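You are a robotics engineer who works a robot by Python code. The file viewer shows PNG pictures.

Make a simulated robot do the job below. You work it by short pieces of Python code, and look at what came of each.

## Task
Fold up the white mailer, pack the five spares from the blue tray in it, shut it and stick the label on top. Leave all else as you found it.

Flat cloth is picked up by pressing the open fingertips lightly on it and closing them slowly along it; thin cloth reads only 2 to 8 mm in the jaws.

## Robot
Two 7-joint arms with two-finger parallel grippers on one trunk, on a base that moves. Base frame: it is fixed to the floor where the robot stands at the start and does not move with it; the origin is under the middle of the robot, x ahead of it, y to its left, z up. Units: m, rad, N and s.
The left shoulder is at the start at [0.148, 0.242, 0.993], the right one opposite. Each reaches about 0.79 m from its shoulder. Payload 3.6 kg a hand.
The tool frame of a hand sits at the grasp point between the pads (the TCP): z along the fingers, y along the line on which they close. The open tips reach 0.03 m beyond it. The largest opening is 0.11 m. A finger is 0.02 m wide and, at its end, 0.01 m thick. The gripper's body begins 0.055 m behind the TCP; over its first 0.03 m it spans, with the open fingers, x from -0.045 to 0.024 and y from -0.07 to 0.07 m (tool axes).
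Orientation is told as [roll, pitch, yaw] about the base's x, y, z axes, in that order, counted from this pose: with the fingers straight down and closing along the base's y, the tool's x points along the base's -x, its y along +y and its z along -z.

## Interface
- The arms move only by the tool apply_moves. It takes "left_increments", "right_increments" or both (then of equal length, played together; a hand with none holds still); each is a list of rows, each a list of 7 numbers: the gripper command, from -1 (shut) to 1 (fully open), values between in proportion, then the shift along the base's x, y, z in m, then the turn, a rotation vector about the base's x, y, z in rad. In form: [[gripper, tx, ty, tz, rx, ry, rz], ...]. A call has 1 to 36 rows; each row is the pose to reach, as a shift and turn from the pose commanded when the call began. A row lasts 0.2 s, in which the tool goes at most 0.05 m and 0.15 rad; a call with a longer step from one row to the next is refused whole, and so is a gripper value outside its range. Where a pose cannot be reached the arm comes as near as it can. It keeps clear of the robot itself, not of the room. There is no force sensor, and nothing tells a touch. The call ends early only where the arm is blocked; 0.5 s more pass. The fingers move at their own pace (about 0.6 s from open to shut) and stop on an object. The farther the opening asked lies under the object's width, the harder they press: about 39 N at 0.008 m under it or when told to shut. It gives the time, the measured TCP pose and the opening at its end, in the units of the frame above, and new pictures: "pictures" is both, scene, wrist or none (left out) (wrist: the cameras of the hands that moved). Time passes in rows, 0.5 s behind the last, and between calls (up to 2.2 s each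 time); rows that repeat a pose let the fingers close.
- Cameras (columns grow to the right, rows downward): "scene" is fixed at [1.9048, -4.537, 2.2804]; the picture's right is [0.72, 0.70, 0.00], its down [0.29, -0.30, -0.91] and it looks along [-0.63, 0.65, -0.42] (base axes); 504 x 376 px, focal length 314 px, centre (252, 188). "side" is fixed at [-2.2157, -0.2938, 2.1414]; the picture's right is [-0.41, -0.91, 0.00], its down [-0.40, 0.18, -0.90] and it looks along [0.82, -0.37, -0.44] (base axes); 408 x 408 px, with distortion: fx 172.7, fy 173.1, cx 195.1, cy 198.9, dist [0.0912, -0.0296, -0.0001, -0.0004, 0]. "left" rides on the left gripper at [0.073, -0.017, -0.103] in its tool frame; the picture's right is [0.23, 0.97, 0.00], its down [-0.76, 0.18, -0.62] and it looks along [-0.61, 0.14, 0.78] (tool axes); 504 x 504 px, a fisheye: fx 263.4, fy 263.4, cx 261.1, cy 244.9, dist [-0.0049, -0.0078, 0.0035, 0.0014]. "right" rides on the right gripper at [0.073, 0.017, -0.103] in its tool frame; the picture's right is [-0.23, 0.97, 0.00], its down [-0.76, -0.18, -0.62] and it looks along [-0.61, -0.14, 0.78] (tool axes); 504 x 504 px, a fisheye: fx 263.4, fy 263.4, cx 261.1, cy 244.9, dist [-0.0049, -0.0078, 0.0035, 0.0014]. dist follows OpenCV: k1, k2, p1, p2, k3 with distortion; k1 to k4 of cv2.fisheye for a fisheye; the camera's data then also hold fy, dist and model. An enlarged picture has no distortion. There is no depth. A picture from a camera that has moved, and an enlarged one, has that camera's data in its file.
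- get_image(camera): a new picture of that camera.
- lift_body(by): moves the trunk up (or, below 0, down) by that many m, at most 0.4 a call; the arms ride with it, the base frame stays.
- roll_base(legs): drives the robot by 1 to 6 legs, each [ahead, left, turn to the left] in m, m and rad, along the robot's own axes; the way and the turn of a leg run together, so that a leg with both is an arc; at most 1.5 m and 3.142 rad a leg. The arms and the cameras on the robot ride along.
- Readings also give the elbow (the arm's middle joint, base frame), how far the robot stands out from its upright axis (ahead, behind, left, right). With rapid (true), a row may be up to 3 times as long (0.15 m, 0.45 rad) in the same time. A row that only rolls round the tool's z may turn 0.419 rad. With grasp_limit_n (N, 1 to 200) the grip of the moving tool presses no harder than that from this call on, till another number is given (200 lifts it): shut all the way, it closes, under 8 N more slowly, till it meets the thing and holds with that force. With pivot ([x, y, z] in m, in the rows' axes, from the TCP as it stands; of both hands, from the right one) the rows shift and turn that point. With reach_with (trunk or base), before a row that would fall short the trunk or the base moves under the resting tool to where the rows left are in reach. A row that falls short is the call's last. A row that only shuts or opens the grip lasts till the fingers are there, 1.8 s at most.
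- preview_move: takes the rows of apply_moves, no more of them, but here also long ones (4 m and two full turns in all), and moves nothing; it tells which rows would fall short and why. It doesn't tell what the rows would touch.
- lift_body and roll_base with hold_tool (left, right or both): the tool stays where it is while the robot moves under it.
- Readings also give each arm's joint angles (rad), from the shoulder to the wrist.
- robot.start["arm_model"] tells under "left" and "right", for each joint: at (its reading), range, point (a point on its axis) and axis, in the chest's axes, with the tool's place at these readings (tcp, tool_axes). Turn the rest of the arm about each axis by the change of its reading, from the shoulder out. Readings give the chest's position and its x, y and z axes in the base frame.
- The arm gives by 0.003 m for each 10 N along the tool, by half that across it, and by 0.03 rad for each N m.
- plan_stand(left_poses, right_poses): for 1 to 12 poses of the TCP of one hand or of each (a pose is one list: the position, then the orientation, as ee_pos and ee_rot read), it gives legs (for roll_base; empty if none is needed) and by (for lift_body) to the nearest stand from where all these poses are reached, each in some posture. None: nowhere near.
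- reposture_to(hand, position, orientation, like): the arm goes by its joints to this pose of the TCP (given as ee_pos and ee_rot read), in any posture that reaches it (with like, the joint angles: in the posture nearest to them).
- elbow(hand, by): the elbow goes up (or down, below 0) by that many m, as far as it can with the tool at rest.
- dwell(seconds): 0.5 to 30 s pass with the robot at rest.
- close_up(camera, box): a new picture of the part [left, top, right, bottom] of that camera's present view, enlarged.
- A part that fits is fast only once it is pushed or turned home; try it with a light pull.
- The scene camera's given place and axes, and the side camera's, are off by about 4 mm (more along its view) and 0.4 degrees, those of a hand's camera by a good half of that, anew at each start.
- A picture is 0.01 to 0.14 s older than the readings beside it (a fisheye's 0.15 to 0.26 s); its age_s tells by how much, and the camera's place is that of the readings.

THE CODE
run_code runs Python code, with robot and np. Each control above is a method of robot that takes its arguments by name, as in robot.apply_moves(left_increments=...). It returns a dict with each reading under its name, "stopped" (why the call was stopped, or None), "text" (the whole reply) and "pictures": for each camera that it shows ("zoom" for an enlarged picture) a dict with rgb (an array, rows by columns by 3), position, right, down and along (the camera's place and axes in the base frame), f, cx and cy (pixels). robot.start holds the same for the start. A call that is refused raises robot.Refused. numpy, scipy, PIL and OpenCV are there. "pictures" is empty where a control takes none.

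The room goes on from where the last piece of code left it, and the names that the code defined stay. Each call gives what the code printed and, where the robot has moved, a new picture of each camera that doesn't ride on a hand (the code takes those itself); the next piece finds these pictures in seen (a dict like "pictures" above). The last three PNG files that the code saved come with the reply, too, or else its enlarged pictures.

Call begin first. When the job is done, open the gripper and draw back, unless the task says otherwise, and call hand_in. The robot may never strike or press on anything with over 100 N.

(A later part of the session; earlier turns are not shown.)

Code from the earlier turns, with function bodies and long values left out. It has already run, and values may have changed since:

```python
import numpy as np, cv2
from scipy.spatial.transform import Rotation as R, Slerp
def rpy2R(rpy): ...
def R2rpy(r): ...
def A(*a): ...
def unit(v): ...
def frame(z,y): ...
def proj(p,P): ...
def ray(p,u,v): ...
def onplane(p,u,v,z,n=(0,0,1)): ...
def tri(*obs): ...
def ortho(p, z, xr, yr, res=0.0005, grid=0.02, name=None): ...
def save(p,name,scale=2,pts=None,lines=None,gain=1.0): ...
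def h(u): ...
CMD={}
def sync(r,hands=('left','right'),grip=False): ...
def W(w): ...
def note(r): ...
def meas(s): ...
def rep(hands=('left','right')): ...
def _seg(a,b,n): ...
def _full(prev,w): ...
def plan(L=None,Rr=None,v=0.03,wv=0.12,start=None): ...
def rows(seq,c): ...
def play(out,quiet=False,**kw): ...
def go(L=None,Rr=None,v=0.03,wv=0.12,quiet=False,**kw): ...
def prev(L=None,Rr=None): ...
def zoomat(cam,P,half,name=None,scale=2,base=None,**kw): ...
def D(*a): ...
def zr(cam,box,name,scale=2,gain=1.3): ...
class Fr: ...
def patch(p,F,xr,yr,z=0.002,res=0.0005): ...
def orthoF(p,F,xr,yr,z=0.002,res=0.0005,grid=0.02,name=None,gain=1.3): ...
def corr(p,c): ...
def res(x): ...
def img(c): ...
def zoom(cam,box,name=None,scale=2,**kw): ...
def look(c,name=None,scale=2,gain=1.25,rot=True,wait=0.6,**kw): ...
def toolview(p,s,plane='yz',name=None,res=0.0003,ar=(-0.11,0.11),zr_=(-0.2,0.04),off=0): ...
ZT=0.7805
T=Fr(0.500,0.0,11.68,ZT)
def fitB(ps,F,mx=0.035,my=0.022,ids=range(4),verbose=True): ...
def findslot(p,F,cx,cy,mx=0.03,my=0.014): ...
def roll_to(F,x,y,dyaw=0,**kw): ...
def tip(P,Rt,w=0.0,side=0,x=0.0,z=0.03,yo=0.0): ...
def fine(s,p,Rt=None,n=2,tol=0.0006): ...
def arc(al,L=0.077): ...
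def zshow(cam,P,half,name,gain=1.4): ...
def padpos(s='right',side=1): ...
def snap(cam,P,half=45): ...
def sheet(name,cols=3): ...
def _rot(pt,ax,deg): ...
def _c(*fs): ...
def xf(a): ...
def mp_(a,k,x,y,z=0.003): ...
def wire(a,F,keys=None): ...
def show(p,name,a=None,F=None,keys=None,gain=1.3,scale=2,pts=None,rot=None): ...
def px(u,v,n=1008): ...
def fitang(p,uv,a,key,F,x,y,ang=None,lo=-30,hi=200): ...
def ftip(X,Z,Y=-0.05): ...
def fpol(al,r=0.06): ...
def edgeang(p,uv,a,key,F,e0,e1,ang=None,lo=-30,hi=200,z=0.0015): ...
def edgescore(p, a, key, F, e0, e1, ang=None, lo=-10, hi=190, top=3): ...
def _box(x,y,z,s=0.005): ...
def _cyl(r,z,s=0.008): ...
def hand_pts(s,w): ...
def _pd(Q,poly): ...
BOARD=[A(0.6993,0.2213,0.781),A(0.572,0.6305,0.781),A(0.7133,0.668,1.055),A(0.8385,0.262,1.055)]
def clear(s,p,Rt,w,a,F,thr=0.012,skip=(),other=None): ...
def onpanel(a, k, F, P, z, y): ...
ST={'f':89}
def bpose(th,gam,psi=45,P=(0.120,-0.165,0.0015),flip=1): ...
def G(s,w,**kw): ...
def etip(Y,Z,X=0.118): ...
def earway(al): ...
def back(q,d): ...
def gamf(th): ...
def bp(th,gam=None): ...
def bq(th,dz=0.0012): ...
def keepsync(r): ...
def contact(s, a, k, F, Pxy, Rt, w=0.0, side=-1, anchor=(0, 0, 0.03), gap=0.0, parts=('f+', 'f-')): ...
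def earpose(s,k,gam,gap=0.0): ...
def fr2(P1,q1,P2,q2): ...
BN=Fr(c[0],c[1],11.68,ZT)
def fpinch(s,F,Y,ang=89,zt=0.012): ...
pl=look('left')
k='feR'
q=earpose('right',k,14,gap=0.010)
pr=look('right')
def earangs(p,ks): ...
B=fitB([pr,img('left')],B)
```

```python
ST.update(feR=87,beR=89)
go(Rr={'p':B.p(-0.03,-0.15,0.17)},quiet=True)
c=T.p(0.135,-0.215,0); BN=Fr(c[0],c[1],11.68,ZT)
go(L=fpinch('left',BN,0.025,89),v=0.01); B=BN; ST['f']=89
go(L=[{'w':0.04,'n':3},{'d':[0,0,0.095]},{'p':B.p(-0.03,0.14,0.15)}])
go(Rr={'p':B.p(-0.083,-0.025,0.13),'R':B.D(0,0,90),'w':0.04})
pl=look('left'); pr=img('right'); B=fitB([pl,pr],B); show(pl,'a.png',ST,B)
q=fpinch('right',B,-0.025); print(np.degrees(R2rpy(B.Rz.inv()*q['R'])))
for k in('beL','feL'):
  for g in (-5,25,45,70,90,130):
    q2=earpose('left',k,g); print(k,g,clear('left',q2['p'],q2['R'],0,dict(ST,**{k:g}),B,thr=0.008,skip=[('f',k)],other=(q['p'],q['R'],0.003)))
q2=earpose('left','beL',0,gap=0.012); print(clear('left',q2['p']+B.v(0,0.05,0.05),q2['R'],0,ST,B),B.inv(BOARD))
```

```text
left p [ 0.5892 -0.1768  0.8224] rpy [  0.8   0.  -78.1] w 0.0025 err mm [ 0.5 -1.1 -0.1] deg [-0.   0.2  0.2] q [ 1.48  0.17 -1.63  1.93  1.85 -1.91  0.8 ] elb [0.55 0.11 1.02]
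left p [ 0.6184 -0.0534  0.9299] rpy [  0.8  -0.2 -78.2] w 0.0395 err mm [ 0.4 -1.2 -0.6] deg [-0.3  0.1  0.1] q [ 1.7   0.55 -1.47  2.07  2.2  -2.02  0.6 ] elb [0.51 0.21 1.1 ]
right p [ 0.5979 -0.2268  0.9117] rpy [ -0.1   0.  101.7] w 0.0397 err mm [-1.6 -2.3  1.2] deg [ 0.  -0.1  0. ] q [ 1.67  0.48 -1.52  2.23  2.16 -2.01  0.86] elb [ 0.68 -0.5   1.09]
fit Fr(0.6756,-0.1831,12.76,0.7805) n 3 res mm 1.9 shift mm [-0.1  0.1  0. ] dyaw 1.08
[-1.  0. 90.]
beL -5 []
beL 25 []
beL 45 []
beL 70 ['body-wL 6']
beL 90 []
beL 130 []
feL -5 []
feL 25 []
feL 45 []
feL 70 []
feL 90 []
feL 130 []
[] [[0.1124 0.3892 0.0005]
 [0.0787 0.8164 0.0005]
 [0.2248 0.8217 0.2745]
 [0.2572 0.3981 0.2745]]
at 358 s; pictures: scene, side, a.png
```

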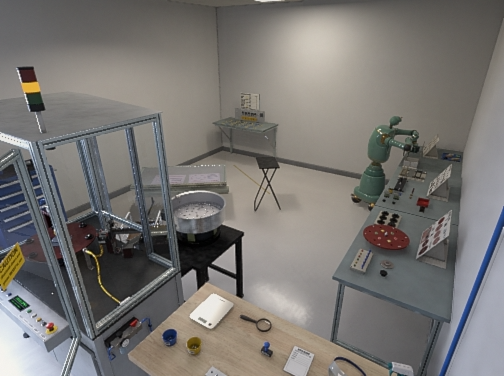

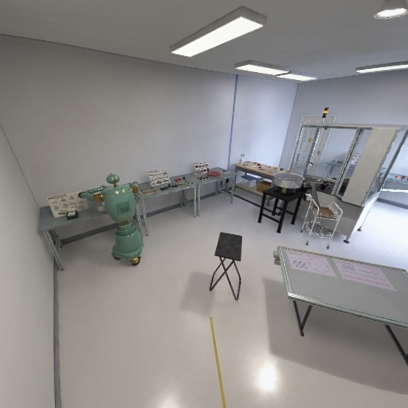

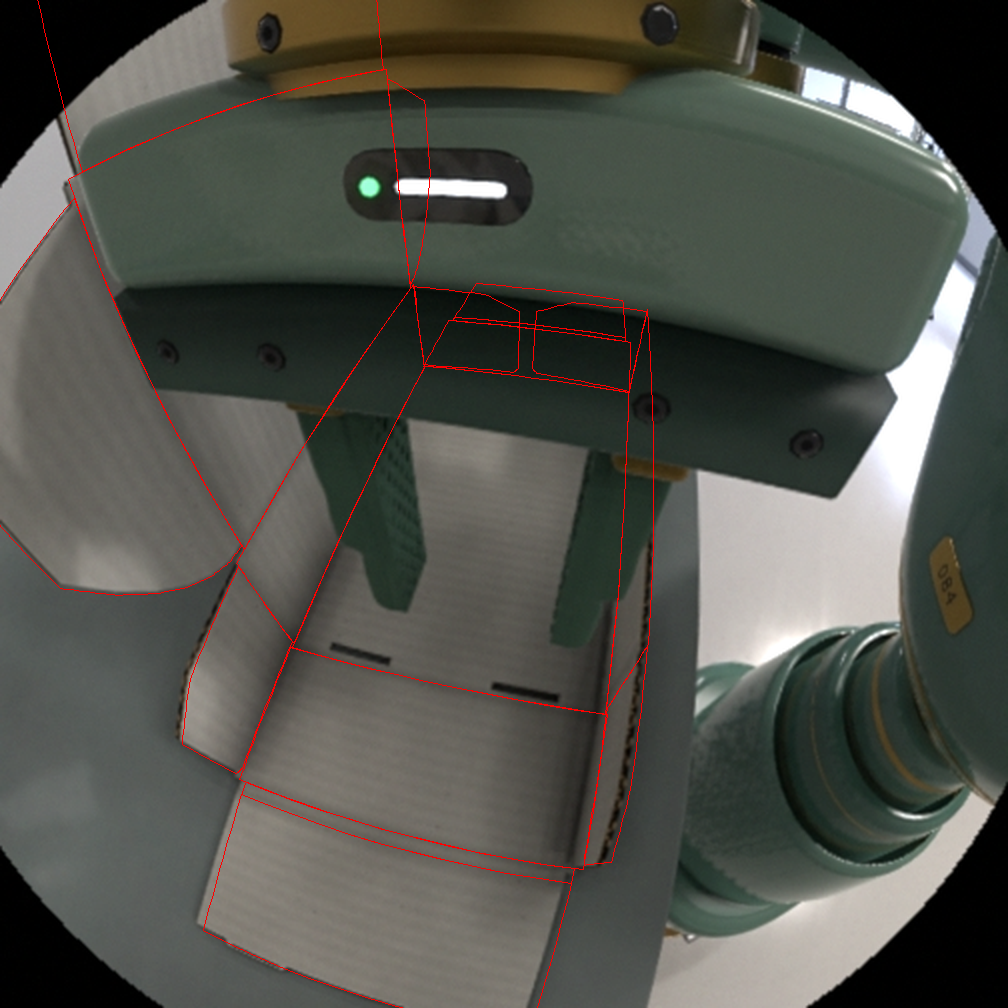

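```python
go(Rr=[fpinch('right',B,-0.025),{'g':-1,'n':4},{'n':2},fpinch('right',B,-0.025,87.5)],v=0.02); ST['f']=87.5
k='beL'; q=earpose('left',k,0,gap=0.012)
go(L=[{'g':-1,'p':B.p(-0.02,0.21,0.15)},{'p':B.p(0.02,0.26,0.12),'R':q['R']},{'p':q['p']+B.v(0,0.055,0.05)},q],v=0.025)
pl=look('left'); show(pl,'a.png',ST,B)
go(L=[earpose('left',k,g) for g in range(0,61,5)],v=0.01)
pl=look('left'); show(pl,'b.png',dict(ST,beL=60),B)
```

```text
right p [ 0.5973 -0.2285  0.8244] rpy [ -2.3   0.1 102.4] w 0.0028 err mm [-1.2 -2.3  1.9] deg [-0.1  0.1 -0.3] q [ 1.41  0.49 -1.56  2.2   1.82 -2.    0.79] elb [ 0.67 -0.51  1.01]
left p [0.7418 0.0281 0.8234] rpy [ -0.1 -31.2 -77.1] w 0.0 err mm [-0.9 -2.3 -0.8] deg [-0.2  0.1  0.1] q [ 1.21  0.64 -1.09  1.47  1.98 -1.52 -0.48] elb [0.45 0.23 0.99]
left p [ 0.6726 -0.0016  0.8281] rpy [  8.3 -18.9 -79.8] w 0.0 err mm [-0.4  1.2  0.2] deg [-0.4  0.1  0.1] q [ 1.2   0.75 -1.2   1.95  1.66 -1.57 -0.04] elb [0.43 0.26 0.99]
at 369 s; pictures: scene, side, a.png, b.png
```

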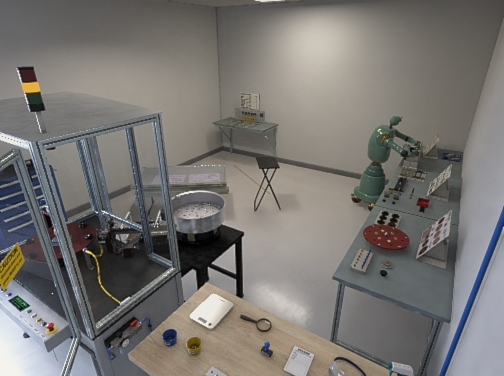

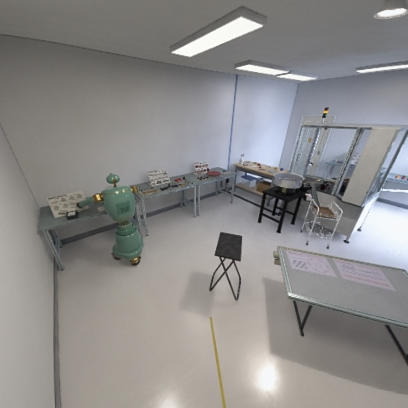

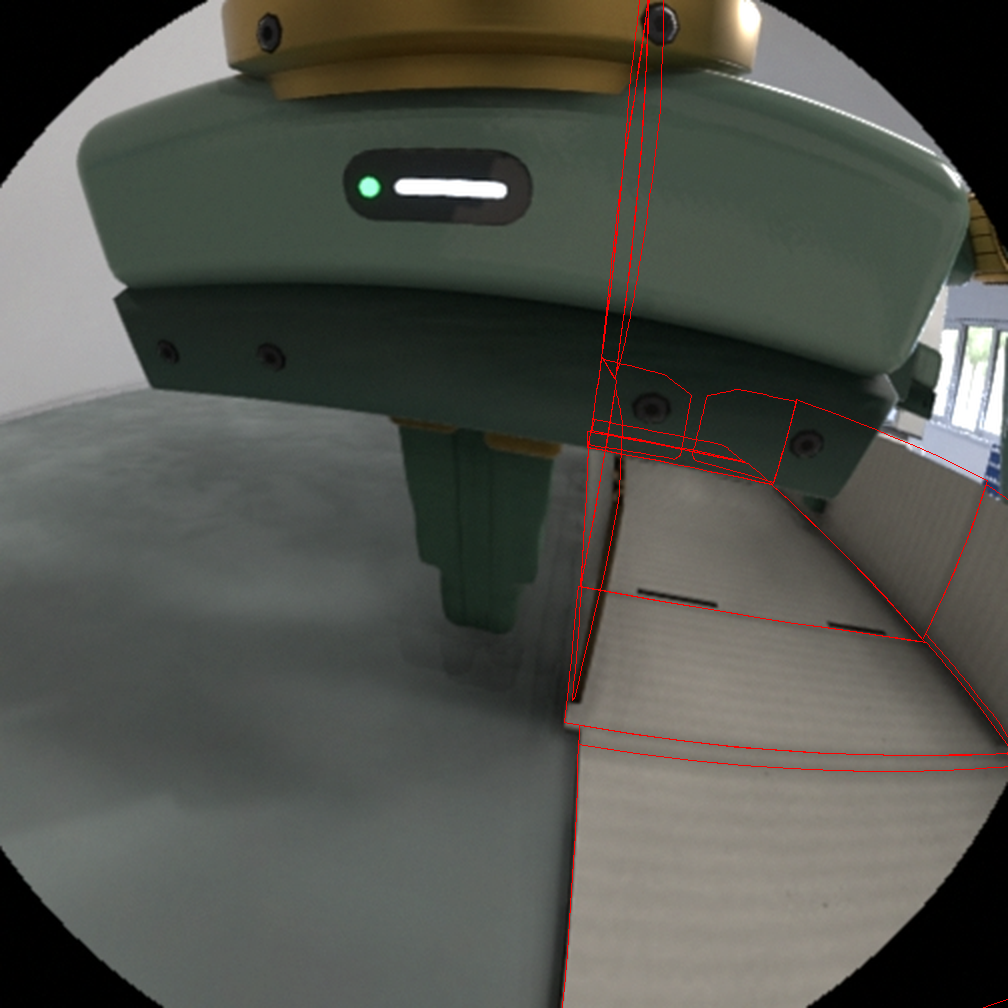

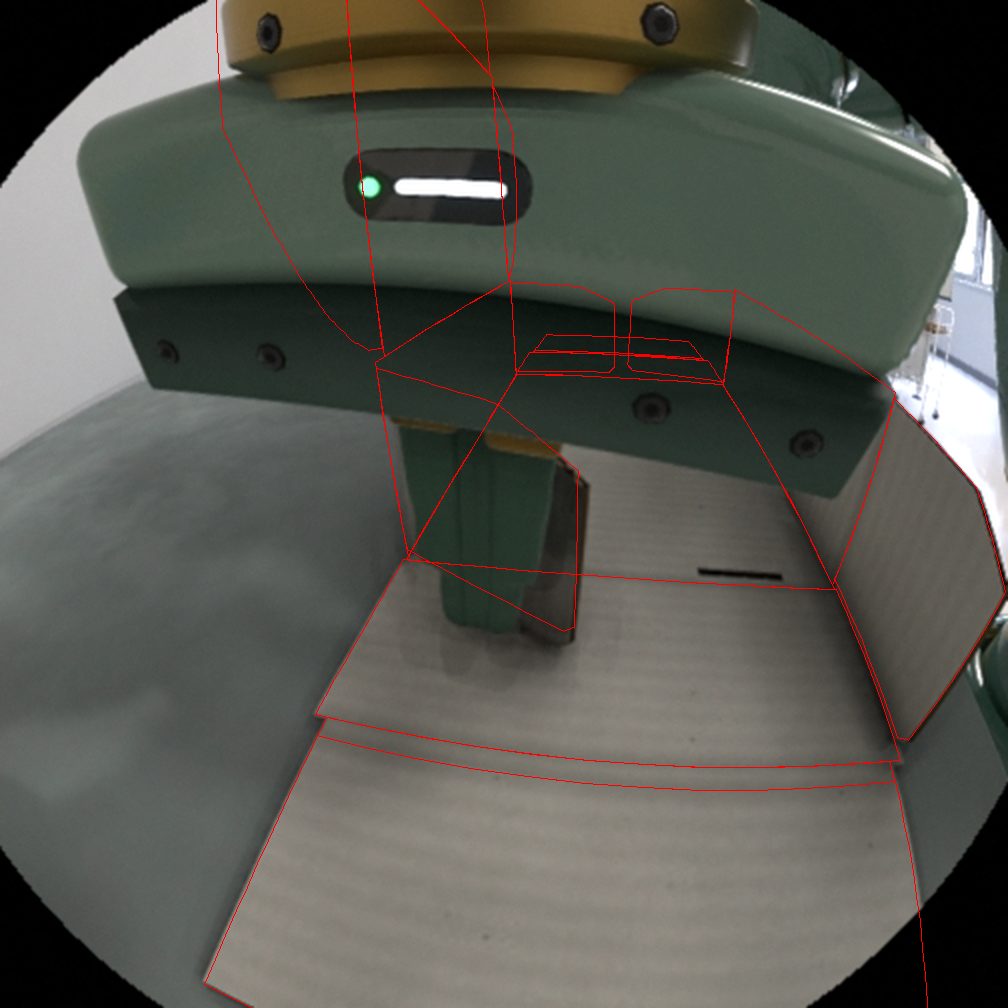

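```python
go(L=[earpose('left',k,g) for g in list(range(65,131,5))+[133]]+[{'n':2}],v=0.01)
go(L=[earpose('left',k,g) for g in range(125,79,-10)]+[{'p':B.p(-0.01,0.17,0.06)},{'p':B.p(-0.015,0.17,0.135),'R':B.D(0,0,-90),'v':0.025}],v=0.012,quiet=True)
ST['beL']=89; k='feL'
pl=look('left'); show(pl,'a.png',ST,B); earangs(pl,['beL'])
q=earpose('left',k,0,gap=0.012)
go(L=[dict(q,p=q['p']+A(0,0,0.085)),q],v=0.025,quiet=True)
go(L=[earpose('left',k,g) for g in list(range(0,131,5))+[134]]+[{'n':2}],v=0.012)
go(L=[earpose('left',k,g) for g in range(125,74,-10)]+[{'p':B.p(-0.015,0.17,0.14),'v':0.025},{'p':B.p(-0.015,0.10,0.17),'w':0.11,'v':0.025}],v=0.015)
pl=look('left'); ST['feL']=89; earangs(pl,['feL','beL']); show(pl,'b.png',ST,B)
```

```text
left p [ 0.6794 -0.0835  0.8307] rpy [  8.    0.1 -77.3] w 0.0 err mm [-0.  -0.8  1.1] deg [ 0.   0.  -0.1] q [ 1.43  0.38 -1.47  1.82  1.74 -1.95  0.47] elb [0.52 0.17 1.02]
beL [(86.0, 0.45), (87.0, 0.44)]
left p [ 0.6247 -0.0961  0.8299] rpy [  0.2   0.1 -77.3] w 0.0 err mm [-0.6 -1.9 -1.5] deg [ 0.1 -0.1 -0.1] q [ 1.45  0.4  -1.52  1.94  1.89 -1.95  0.58] elb [0.52 0.18 1.02]
left p [ 0.6387 -0.0904  0.9507] rpy [ -0.2   0.1 -77.3] w 0.11 err mm [-0.2 -1.5  0.2] deg [ 0.1  0.2 -0.1] q [ 1.77  0.4  -1.47  1.93  2.27 -2.05  0.65] elb [0.54 0.18 1.11]
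feL [(89.0, 0.55), (86.5, 0.42)]
beL [(83.75, 0.54), (84.25, 0.54)]
at 389 s; pictures: scene, side, a.png, b.png
```

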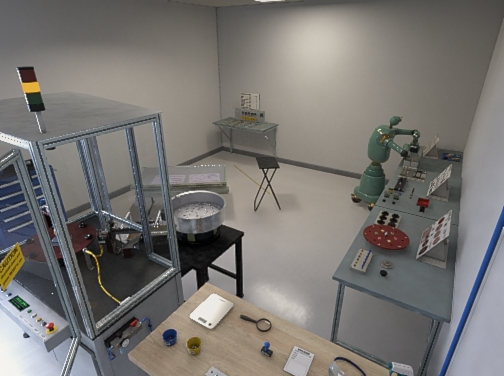

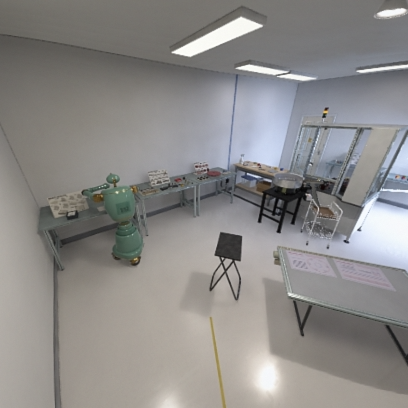

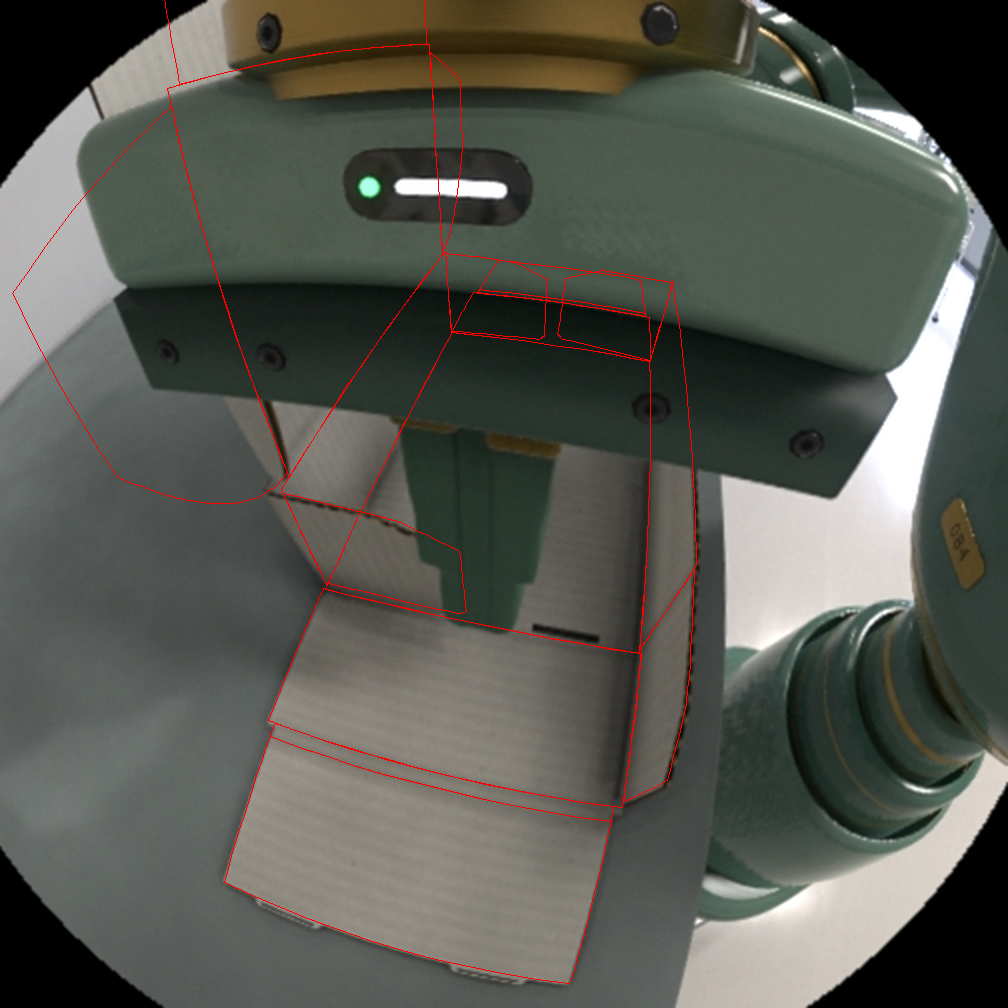

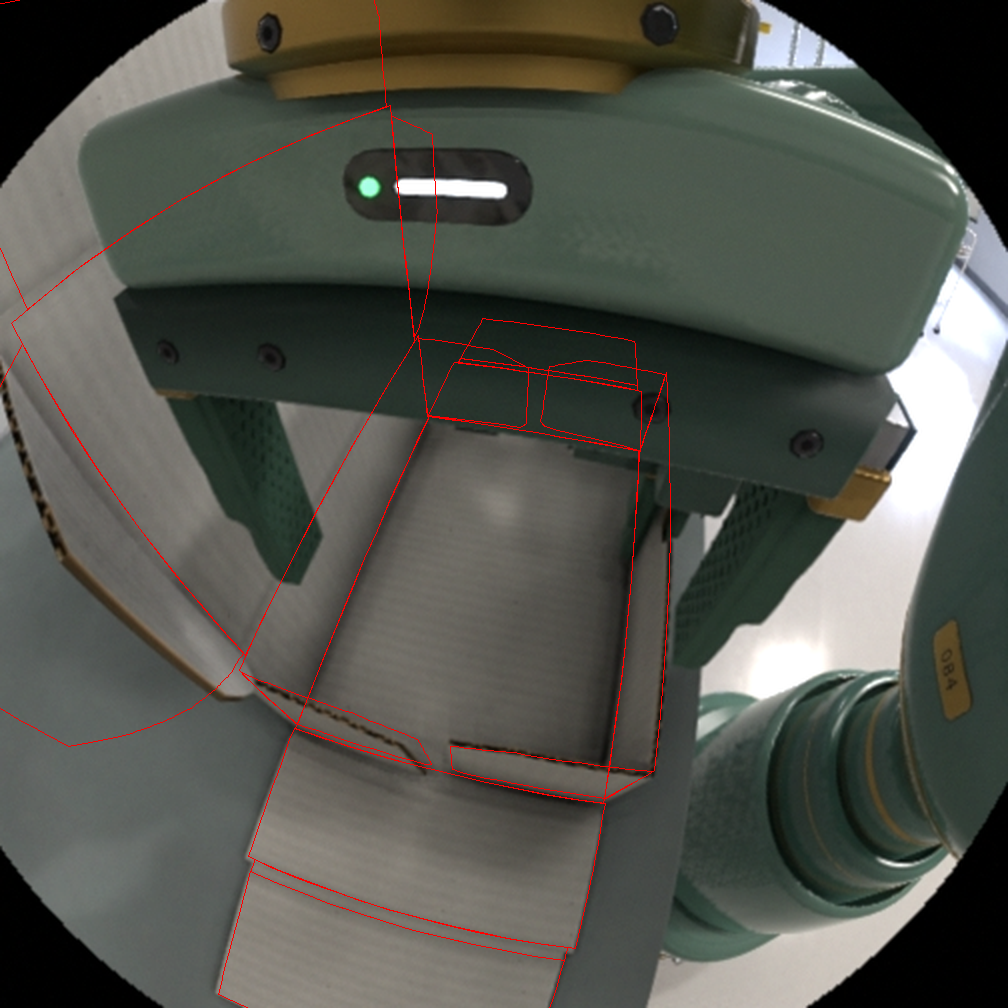

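```python
ST['beL']=85
go(L={'p':B.p(-0.05,0.20,0.22),'R':B.D(0,-30,-60),'w':0.11})
pl=look('left'); e=edgescore(pl,ST,'wL',B,(0.235,0.185),(0.29,0.185),lo=-20,hi=100); print(e, edgescore(pl,ST,'wL',B,(0.196,0.163),(0.23,0.184),lo=-20,hi=100))
show(pl,'a.png',dict(ST,wL=e[0][0]),B)
zs=zoom('scene',[390,122,450,167]); show(zs,'b.png',rot=False,gain=1.5)
```

```text
left p [0.5811 0.0007 0.9989] rpy [  0.  -30.  -47.2] w 0.11 err mm [-1.6 -0.2 -1.6] deg [-0. -0.  0.] q [ 1.56  1.07 -1.11  2.44  2.01 -1.58  0.79] elb [0.37 0.31 1.09]
[(52.0, 0.5), (47.25, 0.09), (63.0, 0.06)] [(53.0, 0.56), (71.25, 0.07), (72.0, 0.07)]
at 391 s; pictures: scene, side, a.png, b.png
```

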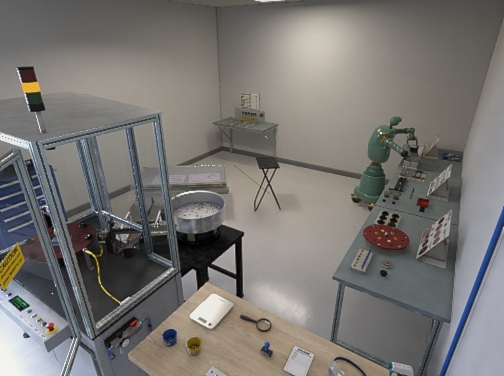

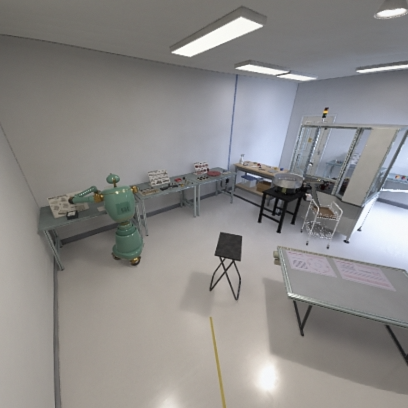

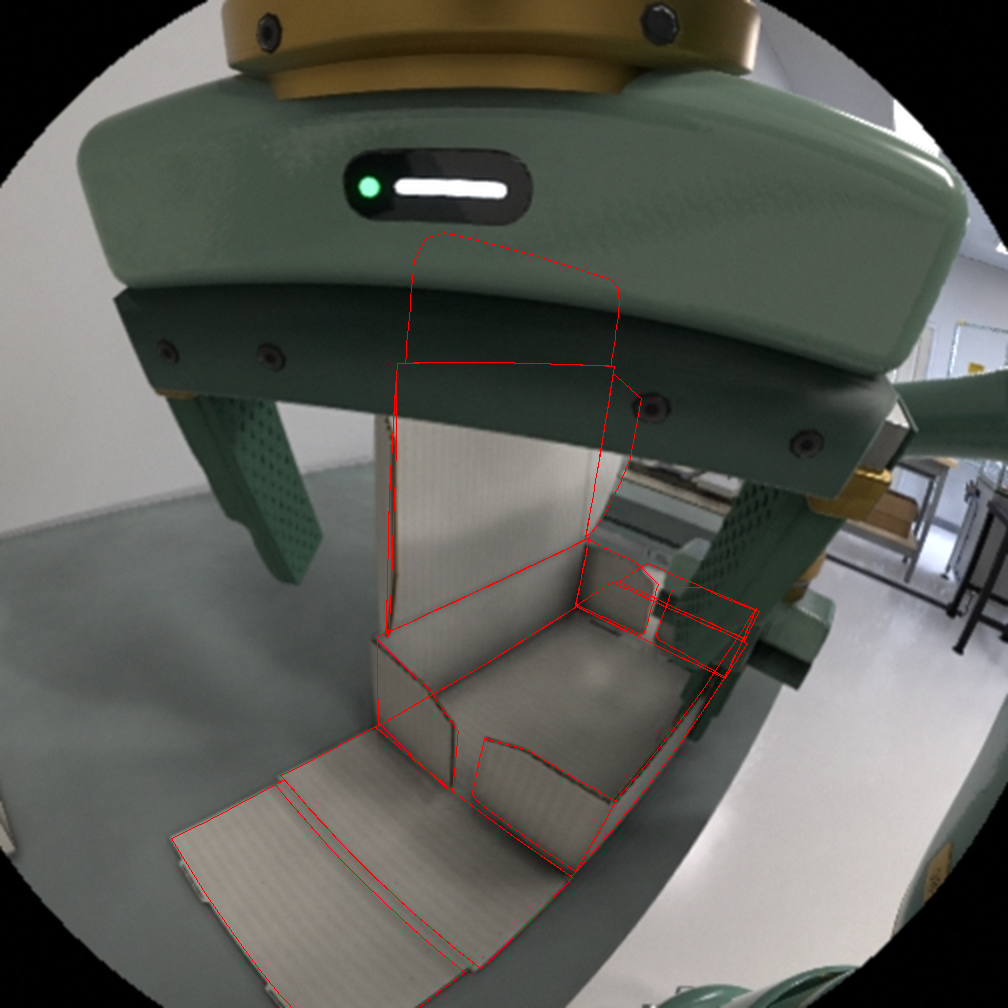

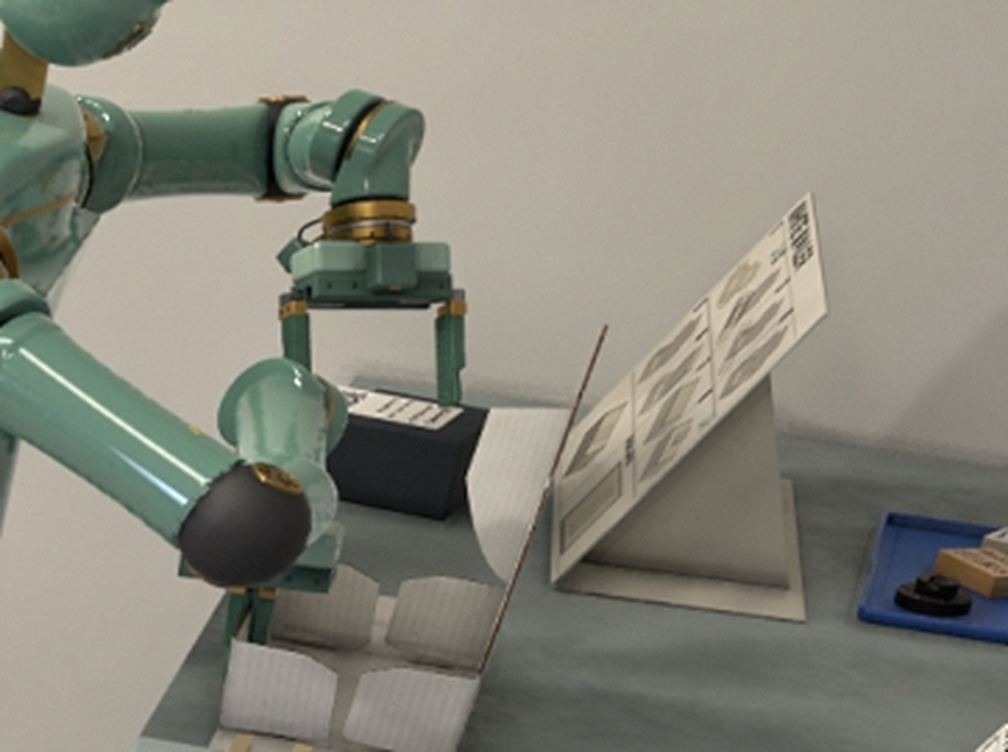

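```python
ST['wL']=52
def wpose(s,gam,psi=55,a=None,P=(0.252,0.153)):
    sg=1 if s=='left' else -1; k_='wL' if sg>0 else 'wR'; ps=np.radians(psi)
    return onpanel(dict(a or ST,**{k_:gam}),k_,B,(P[0],sg*P[1],0.0015),(-np.sin(ps),-sg*np.cos(ps),0),(0,0,-sg))
for g in (52,20,0,-20,-40):
    q=wpose('left',g); print(g,np.degrees(R2rpy(B.Rz.inv()*q['R'])),clear('left',q['p'],q['R'],0.03 if g in(52,0) else 0.003,dict(ST,wL=g),B,thr=0.015,skip=[('f','wL')]))
q=wpose('left',52)
prev(L=[back(q,0.08),q]+[wpose('left',g) for g in (20,0,-20,-40)])
go(L=[dict(back(q,0.08),w=0.03),{'n':2}]); go(L=[q],v=0.02)
pl=look('left'); show(pl,'a.png',ST,B,['wL','lid'])
```

```text
52 [ -0.7444 -34.2097 -37.5772] []
20 [ -1.1423 -34.6526 -69.3476] []
0 [ -1.2207 -34.9939 -89.2999] []
-20 [  -1.1519  -35.3366 -109.3365] []
-40 [  -0.9426  -35.6392 -129.455 ] []
every row is in reach
left p [ 0.6476 -0.0079  1.0418] rpy [ -1.  -34.4 -24.6] w 0.03 err mm [ 1.7 -0.8 -0.6] deg [-0.3 -0.1  0.1] q [ 1.73  0.89 -1.18  2.31  1.89 -1.68  1.27] elb [0.43 0.28 1.11]
left p [ 0.6858 -0.0286  0.9771] rpy [ -1.  -34.2 -24.6] w 0.03 err mm [-0.4 -1.7  0.8] deg [-0.2  0.1  0.1] q [ 1.56  0.78 -1.25  2.21  1.62 -1.6   1.21] elb [0.45 0.27 1.07]
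at 394 s; pictures: scene, side, a.png
```

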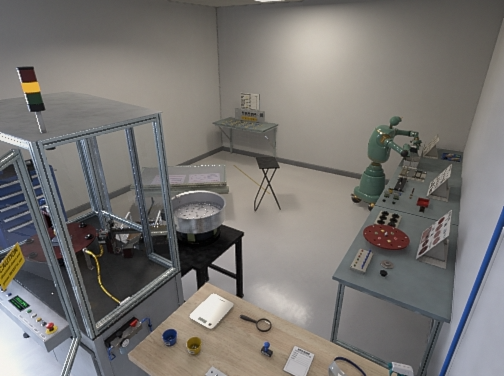

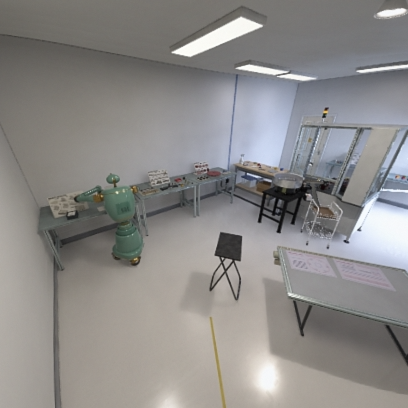

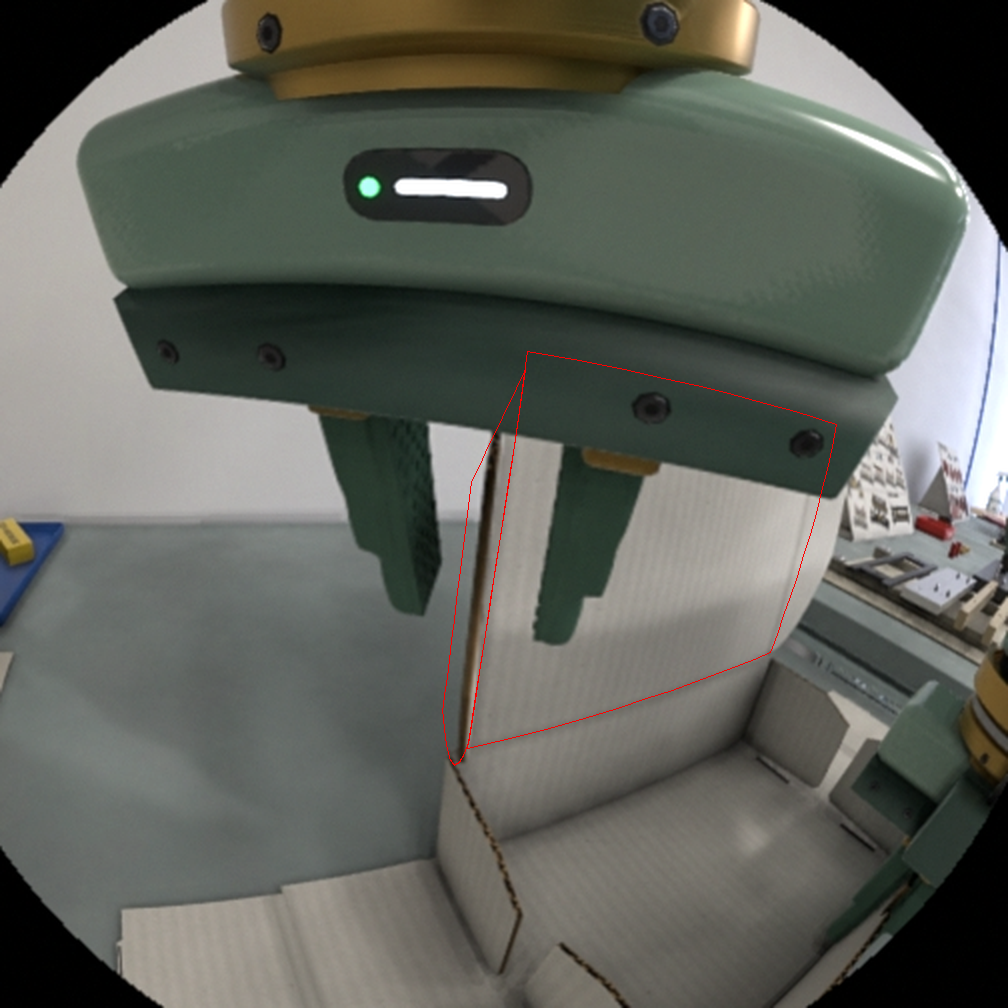

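```python
go(L=[{'g':-1,'n':4},{'n':2}]+[wpose('left',g) for g in range(47,-26,-6)]+[{'n':2}])
go(L=[wpose('left',g) for g in range(-20,1,5)]+[{'w':0.05,'n':4}])
pl=look('left',wait=1); e=edgescore(pl,ST,'wL',B,(0.235,0.185),(0.29,0.185),lo=-30,hi=60); print(e); show(pl,'a.png',dict(ST,wL=0),B,['wL','lid'])
```

```text
left p [0.7456 0.0022 0.9738] rpy [  -0.5  -36.2 -102.2] w 0.002 err mm [ 0.5  0.1 -1.4] deg [-0.9 -0.3 -0.3] q [ 1.55  0.52 -1.11  1.3   2.56 -2.03 -0.54] elb [0.51 0.21 1.06]
left p [0.7216 0.0016 0.9753] rpy [ -1.5 -35.1 -76.3] w 0.0501 err mm [-0.7 -0.4 -0.2] deg [-0.2  0.2  0.1] q [ 1.48  0.72 -1.09  1.68  2.27 -1.67 -0.15] elb [0.46 0.25 1.05]
[(2.75, 0.81), (12.25, 0.2), (11.5, 0.16)]
at 402 s; pictures: scene, side, a.png
```

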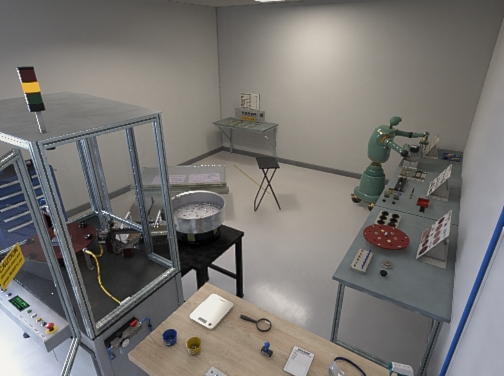

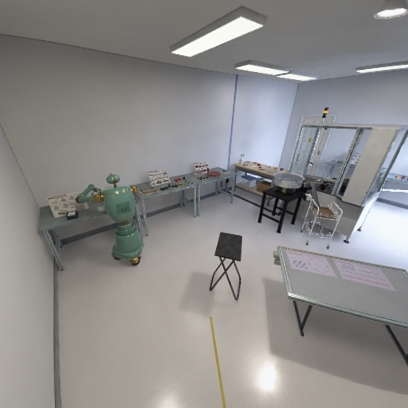

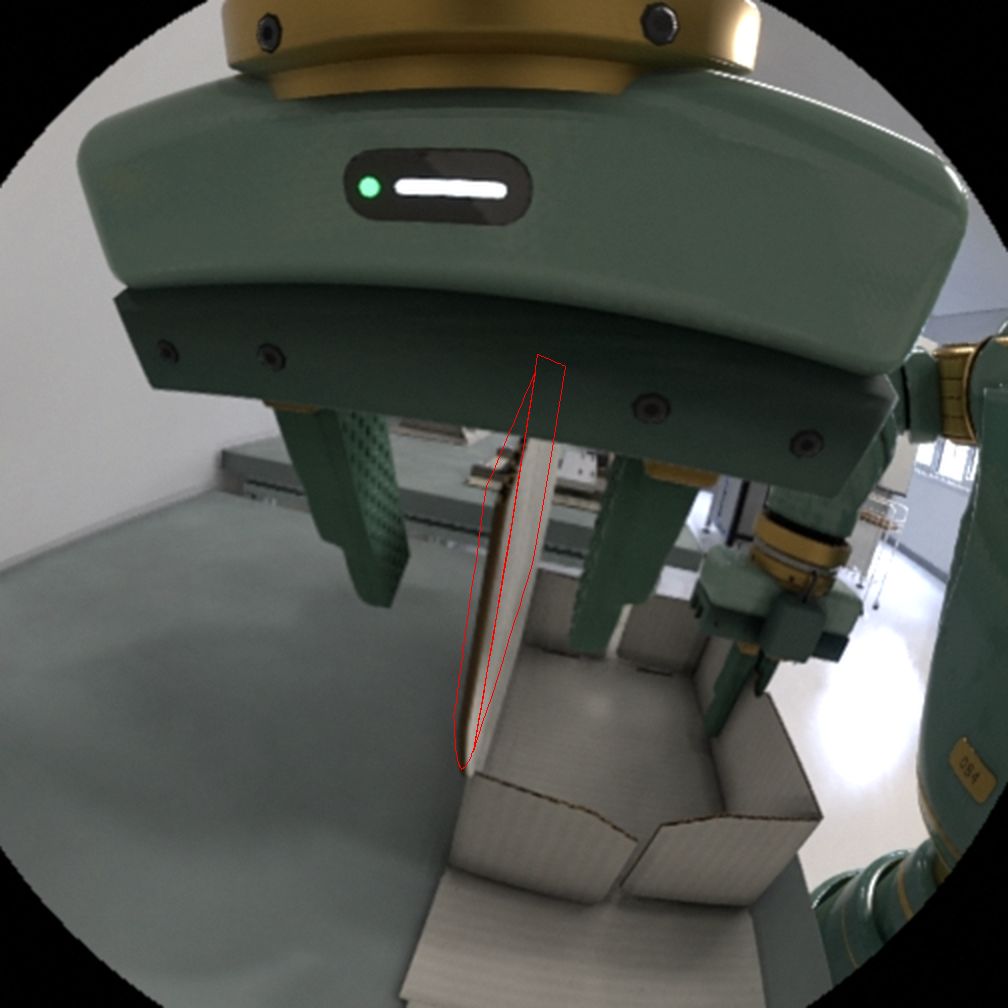

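```python
go(L=[{'g':-1,'n':4},{'n':2}]+[wpose('left',g) for g in range(-6,-37,-6)]+[{'n':2}],quiet=True)
go(L=[wpose('left',g) for g in range(-30,-5,6)]+[{'w':0.04,'n':4}],quiet=True)
pl=look('left',wait=1); e=edgescore(pl,ST,'wL',B,(0.235,0.185),(0.29,0.185),lo=-30,hi=60); print(e); ST['wL']=e[0][0]
go(L=[back(CMD['left'],0.07),{'p':B.p(-0.01,0.24,0.2),'R':B.D(0,-10,-90),'w':0.11}])
pl=look('left'); show(pl,'a.png',ST,B); earangs(pl,['feL','beL'])
```

```text
[(-4.5, 0.8), (1.5, 0.25), (50.75, 0.13)]
left p [0.6134 0.0484 0.9802] rpy [  0.1 -10.  -77.2] w 0.1102 err mm [ 0.5 -0.4 -0.3] deg [ 0.1 -0.1  0. ] q [ 1.72  0.93 -1.3   2.11  2.35 -1.97  0.26] elb [0.42 0.29 1.11]
feL [(88.25, 0.36), (84.5, 0.26)]
beL [(83.0, 0.33), (80.0, 0.26)]
at 412 s; pictures: scene, side, a.png
```

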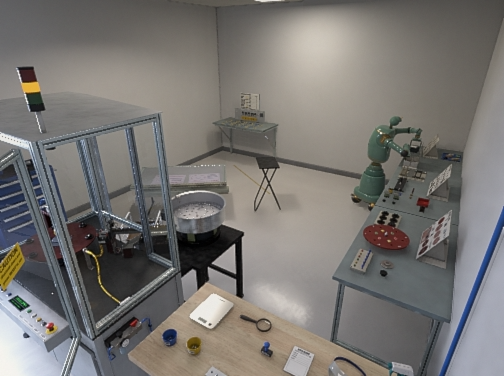

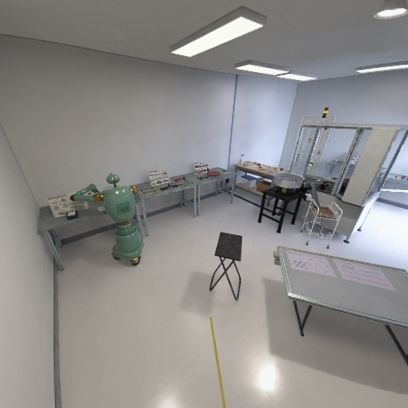

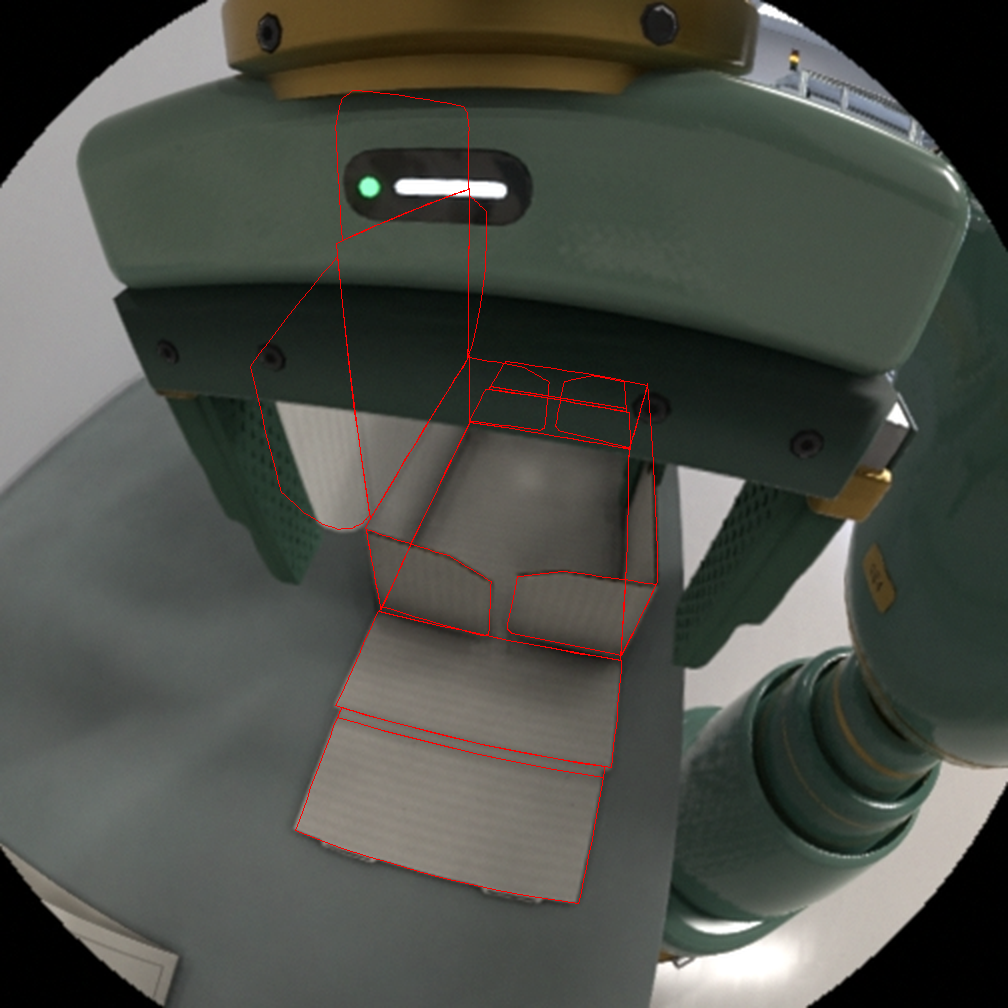

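```python
k='beL'; ST['beL']=84
def earpose2(s,k,gam):
    sg=1 if k[-1]=='L' else -1; fr=k[0]=='f'
    Rt=B.Rz*R.from_euler('xy',[0,0 if fr else -10],degrees=True)*D(0,0,-90*sg)
    return contact(s,dict(ST,**{k:gam}),k,B,((-1 if fr else 1)*0.100,sg*(0.125+0.060)),Rt)
for g in (76,90,110,138):
    q=earpose2('left',k,g); print(g,clear('left',q['p'],q['R'],0,dict(ST,beL=g),B,thr=0.02,skip=[('f',k)],other=(*meas('right'),0.003)))
q=earpose2('left',k,76)
go(L=[{'g':-1,'p':q['p']+B.v(-0.015,0.01,0.09),'R':q['R']},dict(q,v=0.02)],quiet=True)
go(L=[earpose2('left',k,g) for g in list(range(85,136,5))+[138]]+[{'n':2}]+[earpose2('left',k,g) for g in range(130,79,-10)]+[{'p':B.p(-0.01,0.17,0.06)},{'p':B.p(-0.015,0.17,0.135),'R':B.D(0,0,-90),'v':0.025},{'p':B.p(-0.015,0.12,0.17),'w':0.1,'v':0.025}],v=0.012)
pl=look('left'); earangs(pl,['feL','beL']); ST['beL']=88; show(pl,'a.png',ST,B)
```

```text
76 ['body-lid 19', 'body-feL 16', 'body-wL 14', 'f+-sL 16', 'f+-table 19', 'f--sL 15', 'f--table 18']
90 ['body-lid 19', 'body-feL 15', 'body-wL 19', 'f+-base 17', 'f+-sL 17', 'f+-table 20', 'f--base 15', 'f--feL 8', 'f--sL 15', 'f--table 18']
110 ['body-feL 15', 'f+-base 17', 'f+-sL 17', 'f+-table 20', 'f--base 15', 'f--feL 7', 'f--sL 15', 'f--table 18']
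138 ['body-lid 11', 'body-feL 18', 'body-wL 11', 'f+-base 16', 'f+-table 19', 'f--base 15', 'f--table 18']
left p [ 0.6339 -0.0704  0.9516] rpy [ -0.2   0.3 -77.3] w 0.1 err mm [-0.6 -1.   1.1] deg [ 0.2  0.3 -0.1] q [ 1.78  0.47 -1.48  1.98  2.28 -2.03  0.61] elb [0.53 0.2  1.12]
feL [(88.75, 0.53), (128.5, 0.08)]
beL [(92.0, 0.57), (54.5, 0.11)]
at 422 s; pictures: scene, side, a.png
```

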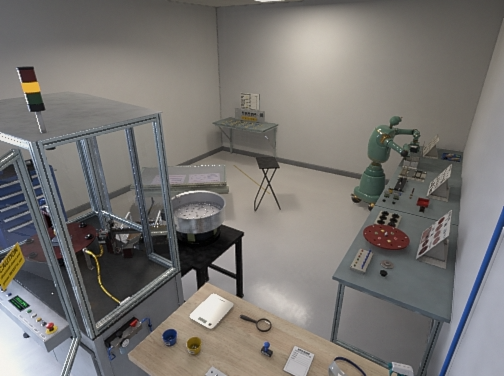

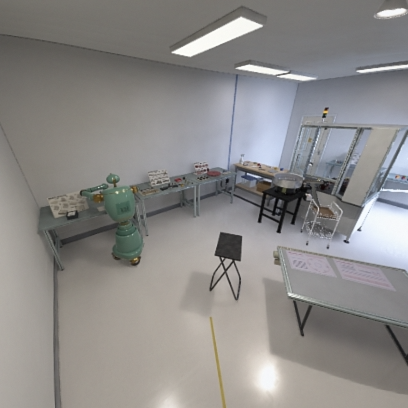

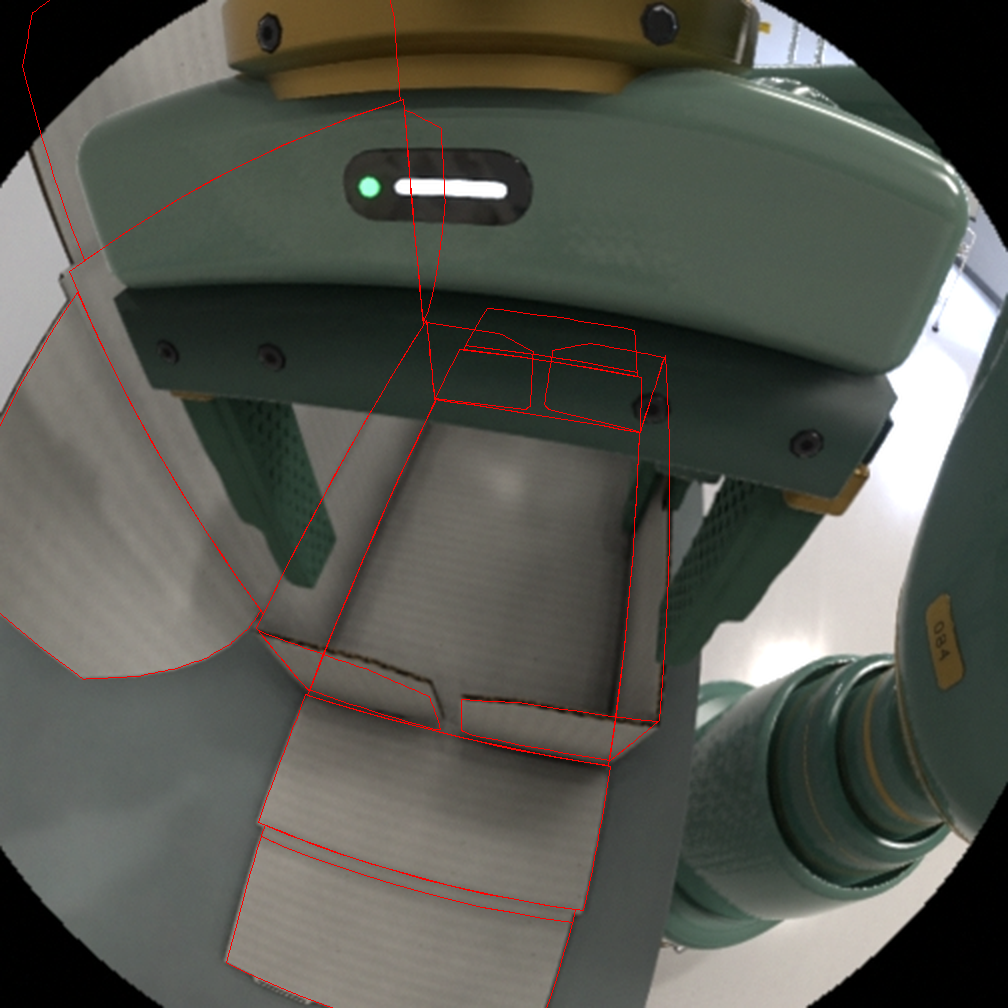

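```python
ST.update(beL=92,f=89)
def tiltq(q,sg,deg):
    r=R.from_rotvec(B.v(1,0,0)*np.radians(deg)*sg); c=B.p(0,-sg*0.1275,0)
    return {'p':c+r.apply(q['p']-c),'R':r*q['R']}
def sR(sg,phi):
    p_=np.radians(phi); return B.F([0,-sg*np.sin(p_),-np.cos(p_)],[0,np.cos(p_),-sg*np.sin(p_)])
XS=-0.004
def stick(sg,Y,Z,phi):
    Rt=sR(sg,phi); return {'p':B.p(XS,sg*Y,Z)-Rt.apply([0,-sg*0.0105,0.03]),'R':Rt}
hold=fpinch('right',B,-0.025,89)
q=stick(1,0.305,0.0175,40); print(clear('left',q['p'],q['R'],0,ST,B))
prev(L=[dict(q,p=q['p']+A(0,0,0.1)),q,stick(1,0.27,0.0175,40),stick(1,0.22,0.1,40),stick(1,0.129,0.13,40),stick(1,0.075,0.085,0)])
go(Rr=[hold,tiltq(hold,1,6)],v=0.004)
go(L=[{'g':-1,'p':B.p(-0.02,0.24,0.16),'R':B.D(0,0,-45)},dict(q,p=q['p']+A(0,0,0.09)),q],v=0.025)
pl=look('left'); show(pl,'a.png',ST,B)
```

```text
['f+-table 4', 'f--table 11']
every row is in reach
right p [ 0.6002 -0.2333  0.834 ] rpy [ -1.   -5.4 102.9] w 0.0026 err mm [-0.4 -2.5  1. ] deg [-0.5 -0.2  0.1] q [ 1.36  0.57 -1.48  2.24  1.8  -1.92  0.68] elb [ 0.66 -0.54  1.01]
left p [0.5973 0.1402 0.815 ] rpy [-40.   -0.1  12.5] w 0.0 err mm [-1.   0.1  0.8] deg [-0.  -0.1 -0.2] q [ 1.3   1.26 -1.49  1.81  2.36 -1.11  0.52] elb [0.3  0.32 1.06]
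at 429 s; pictures: scene, side, a.png
```

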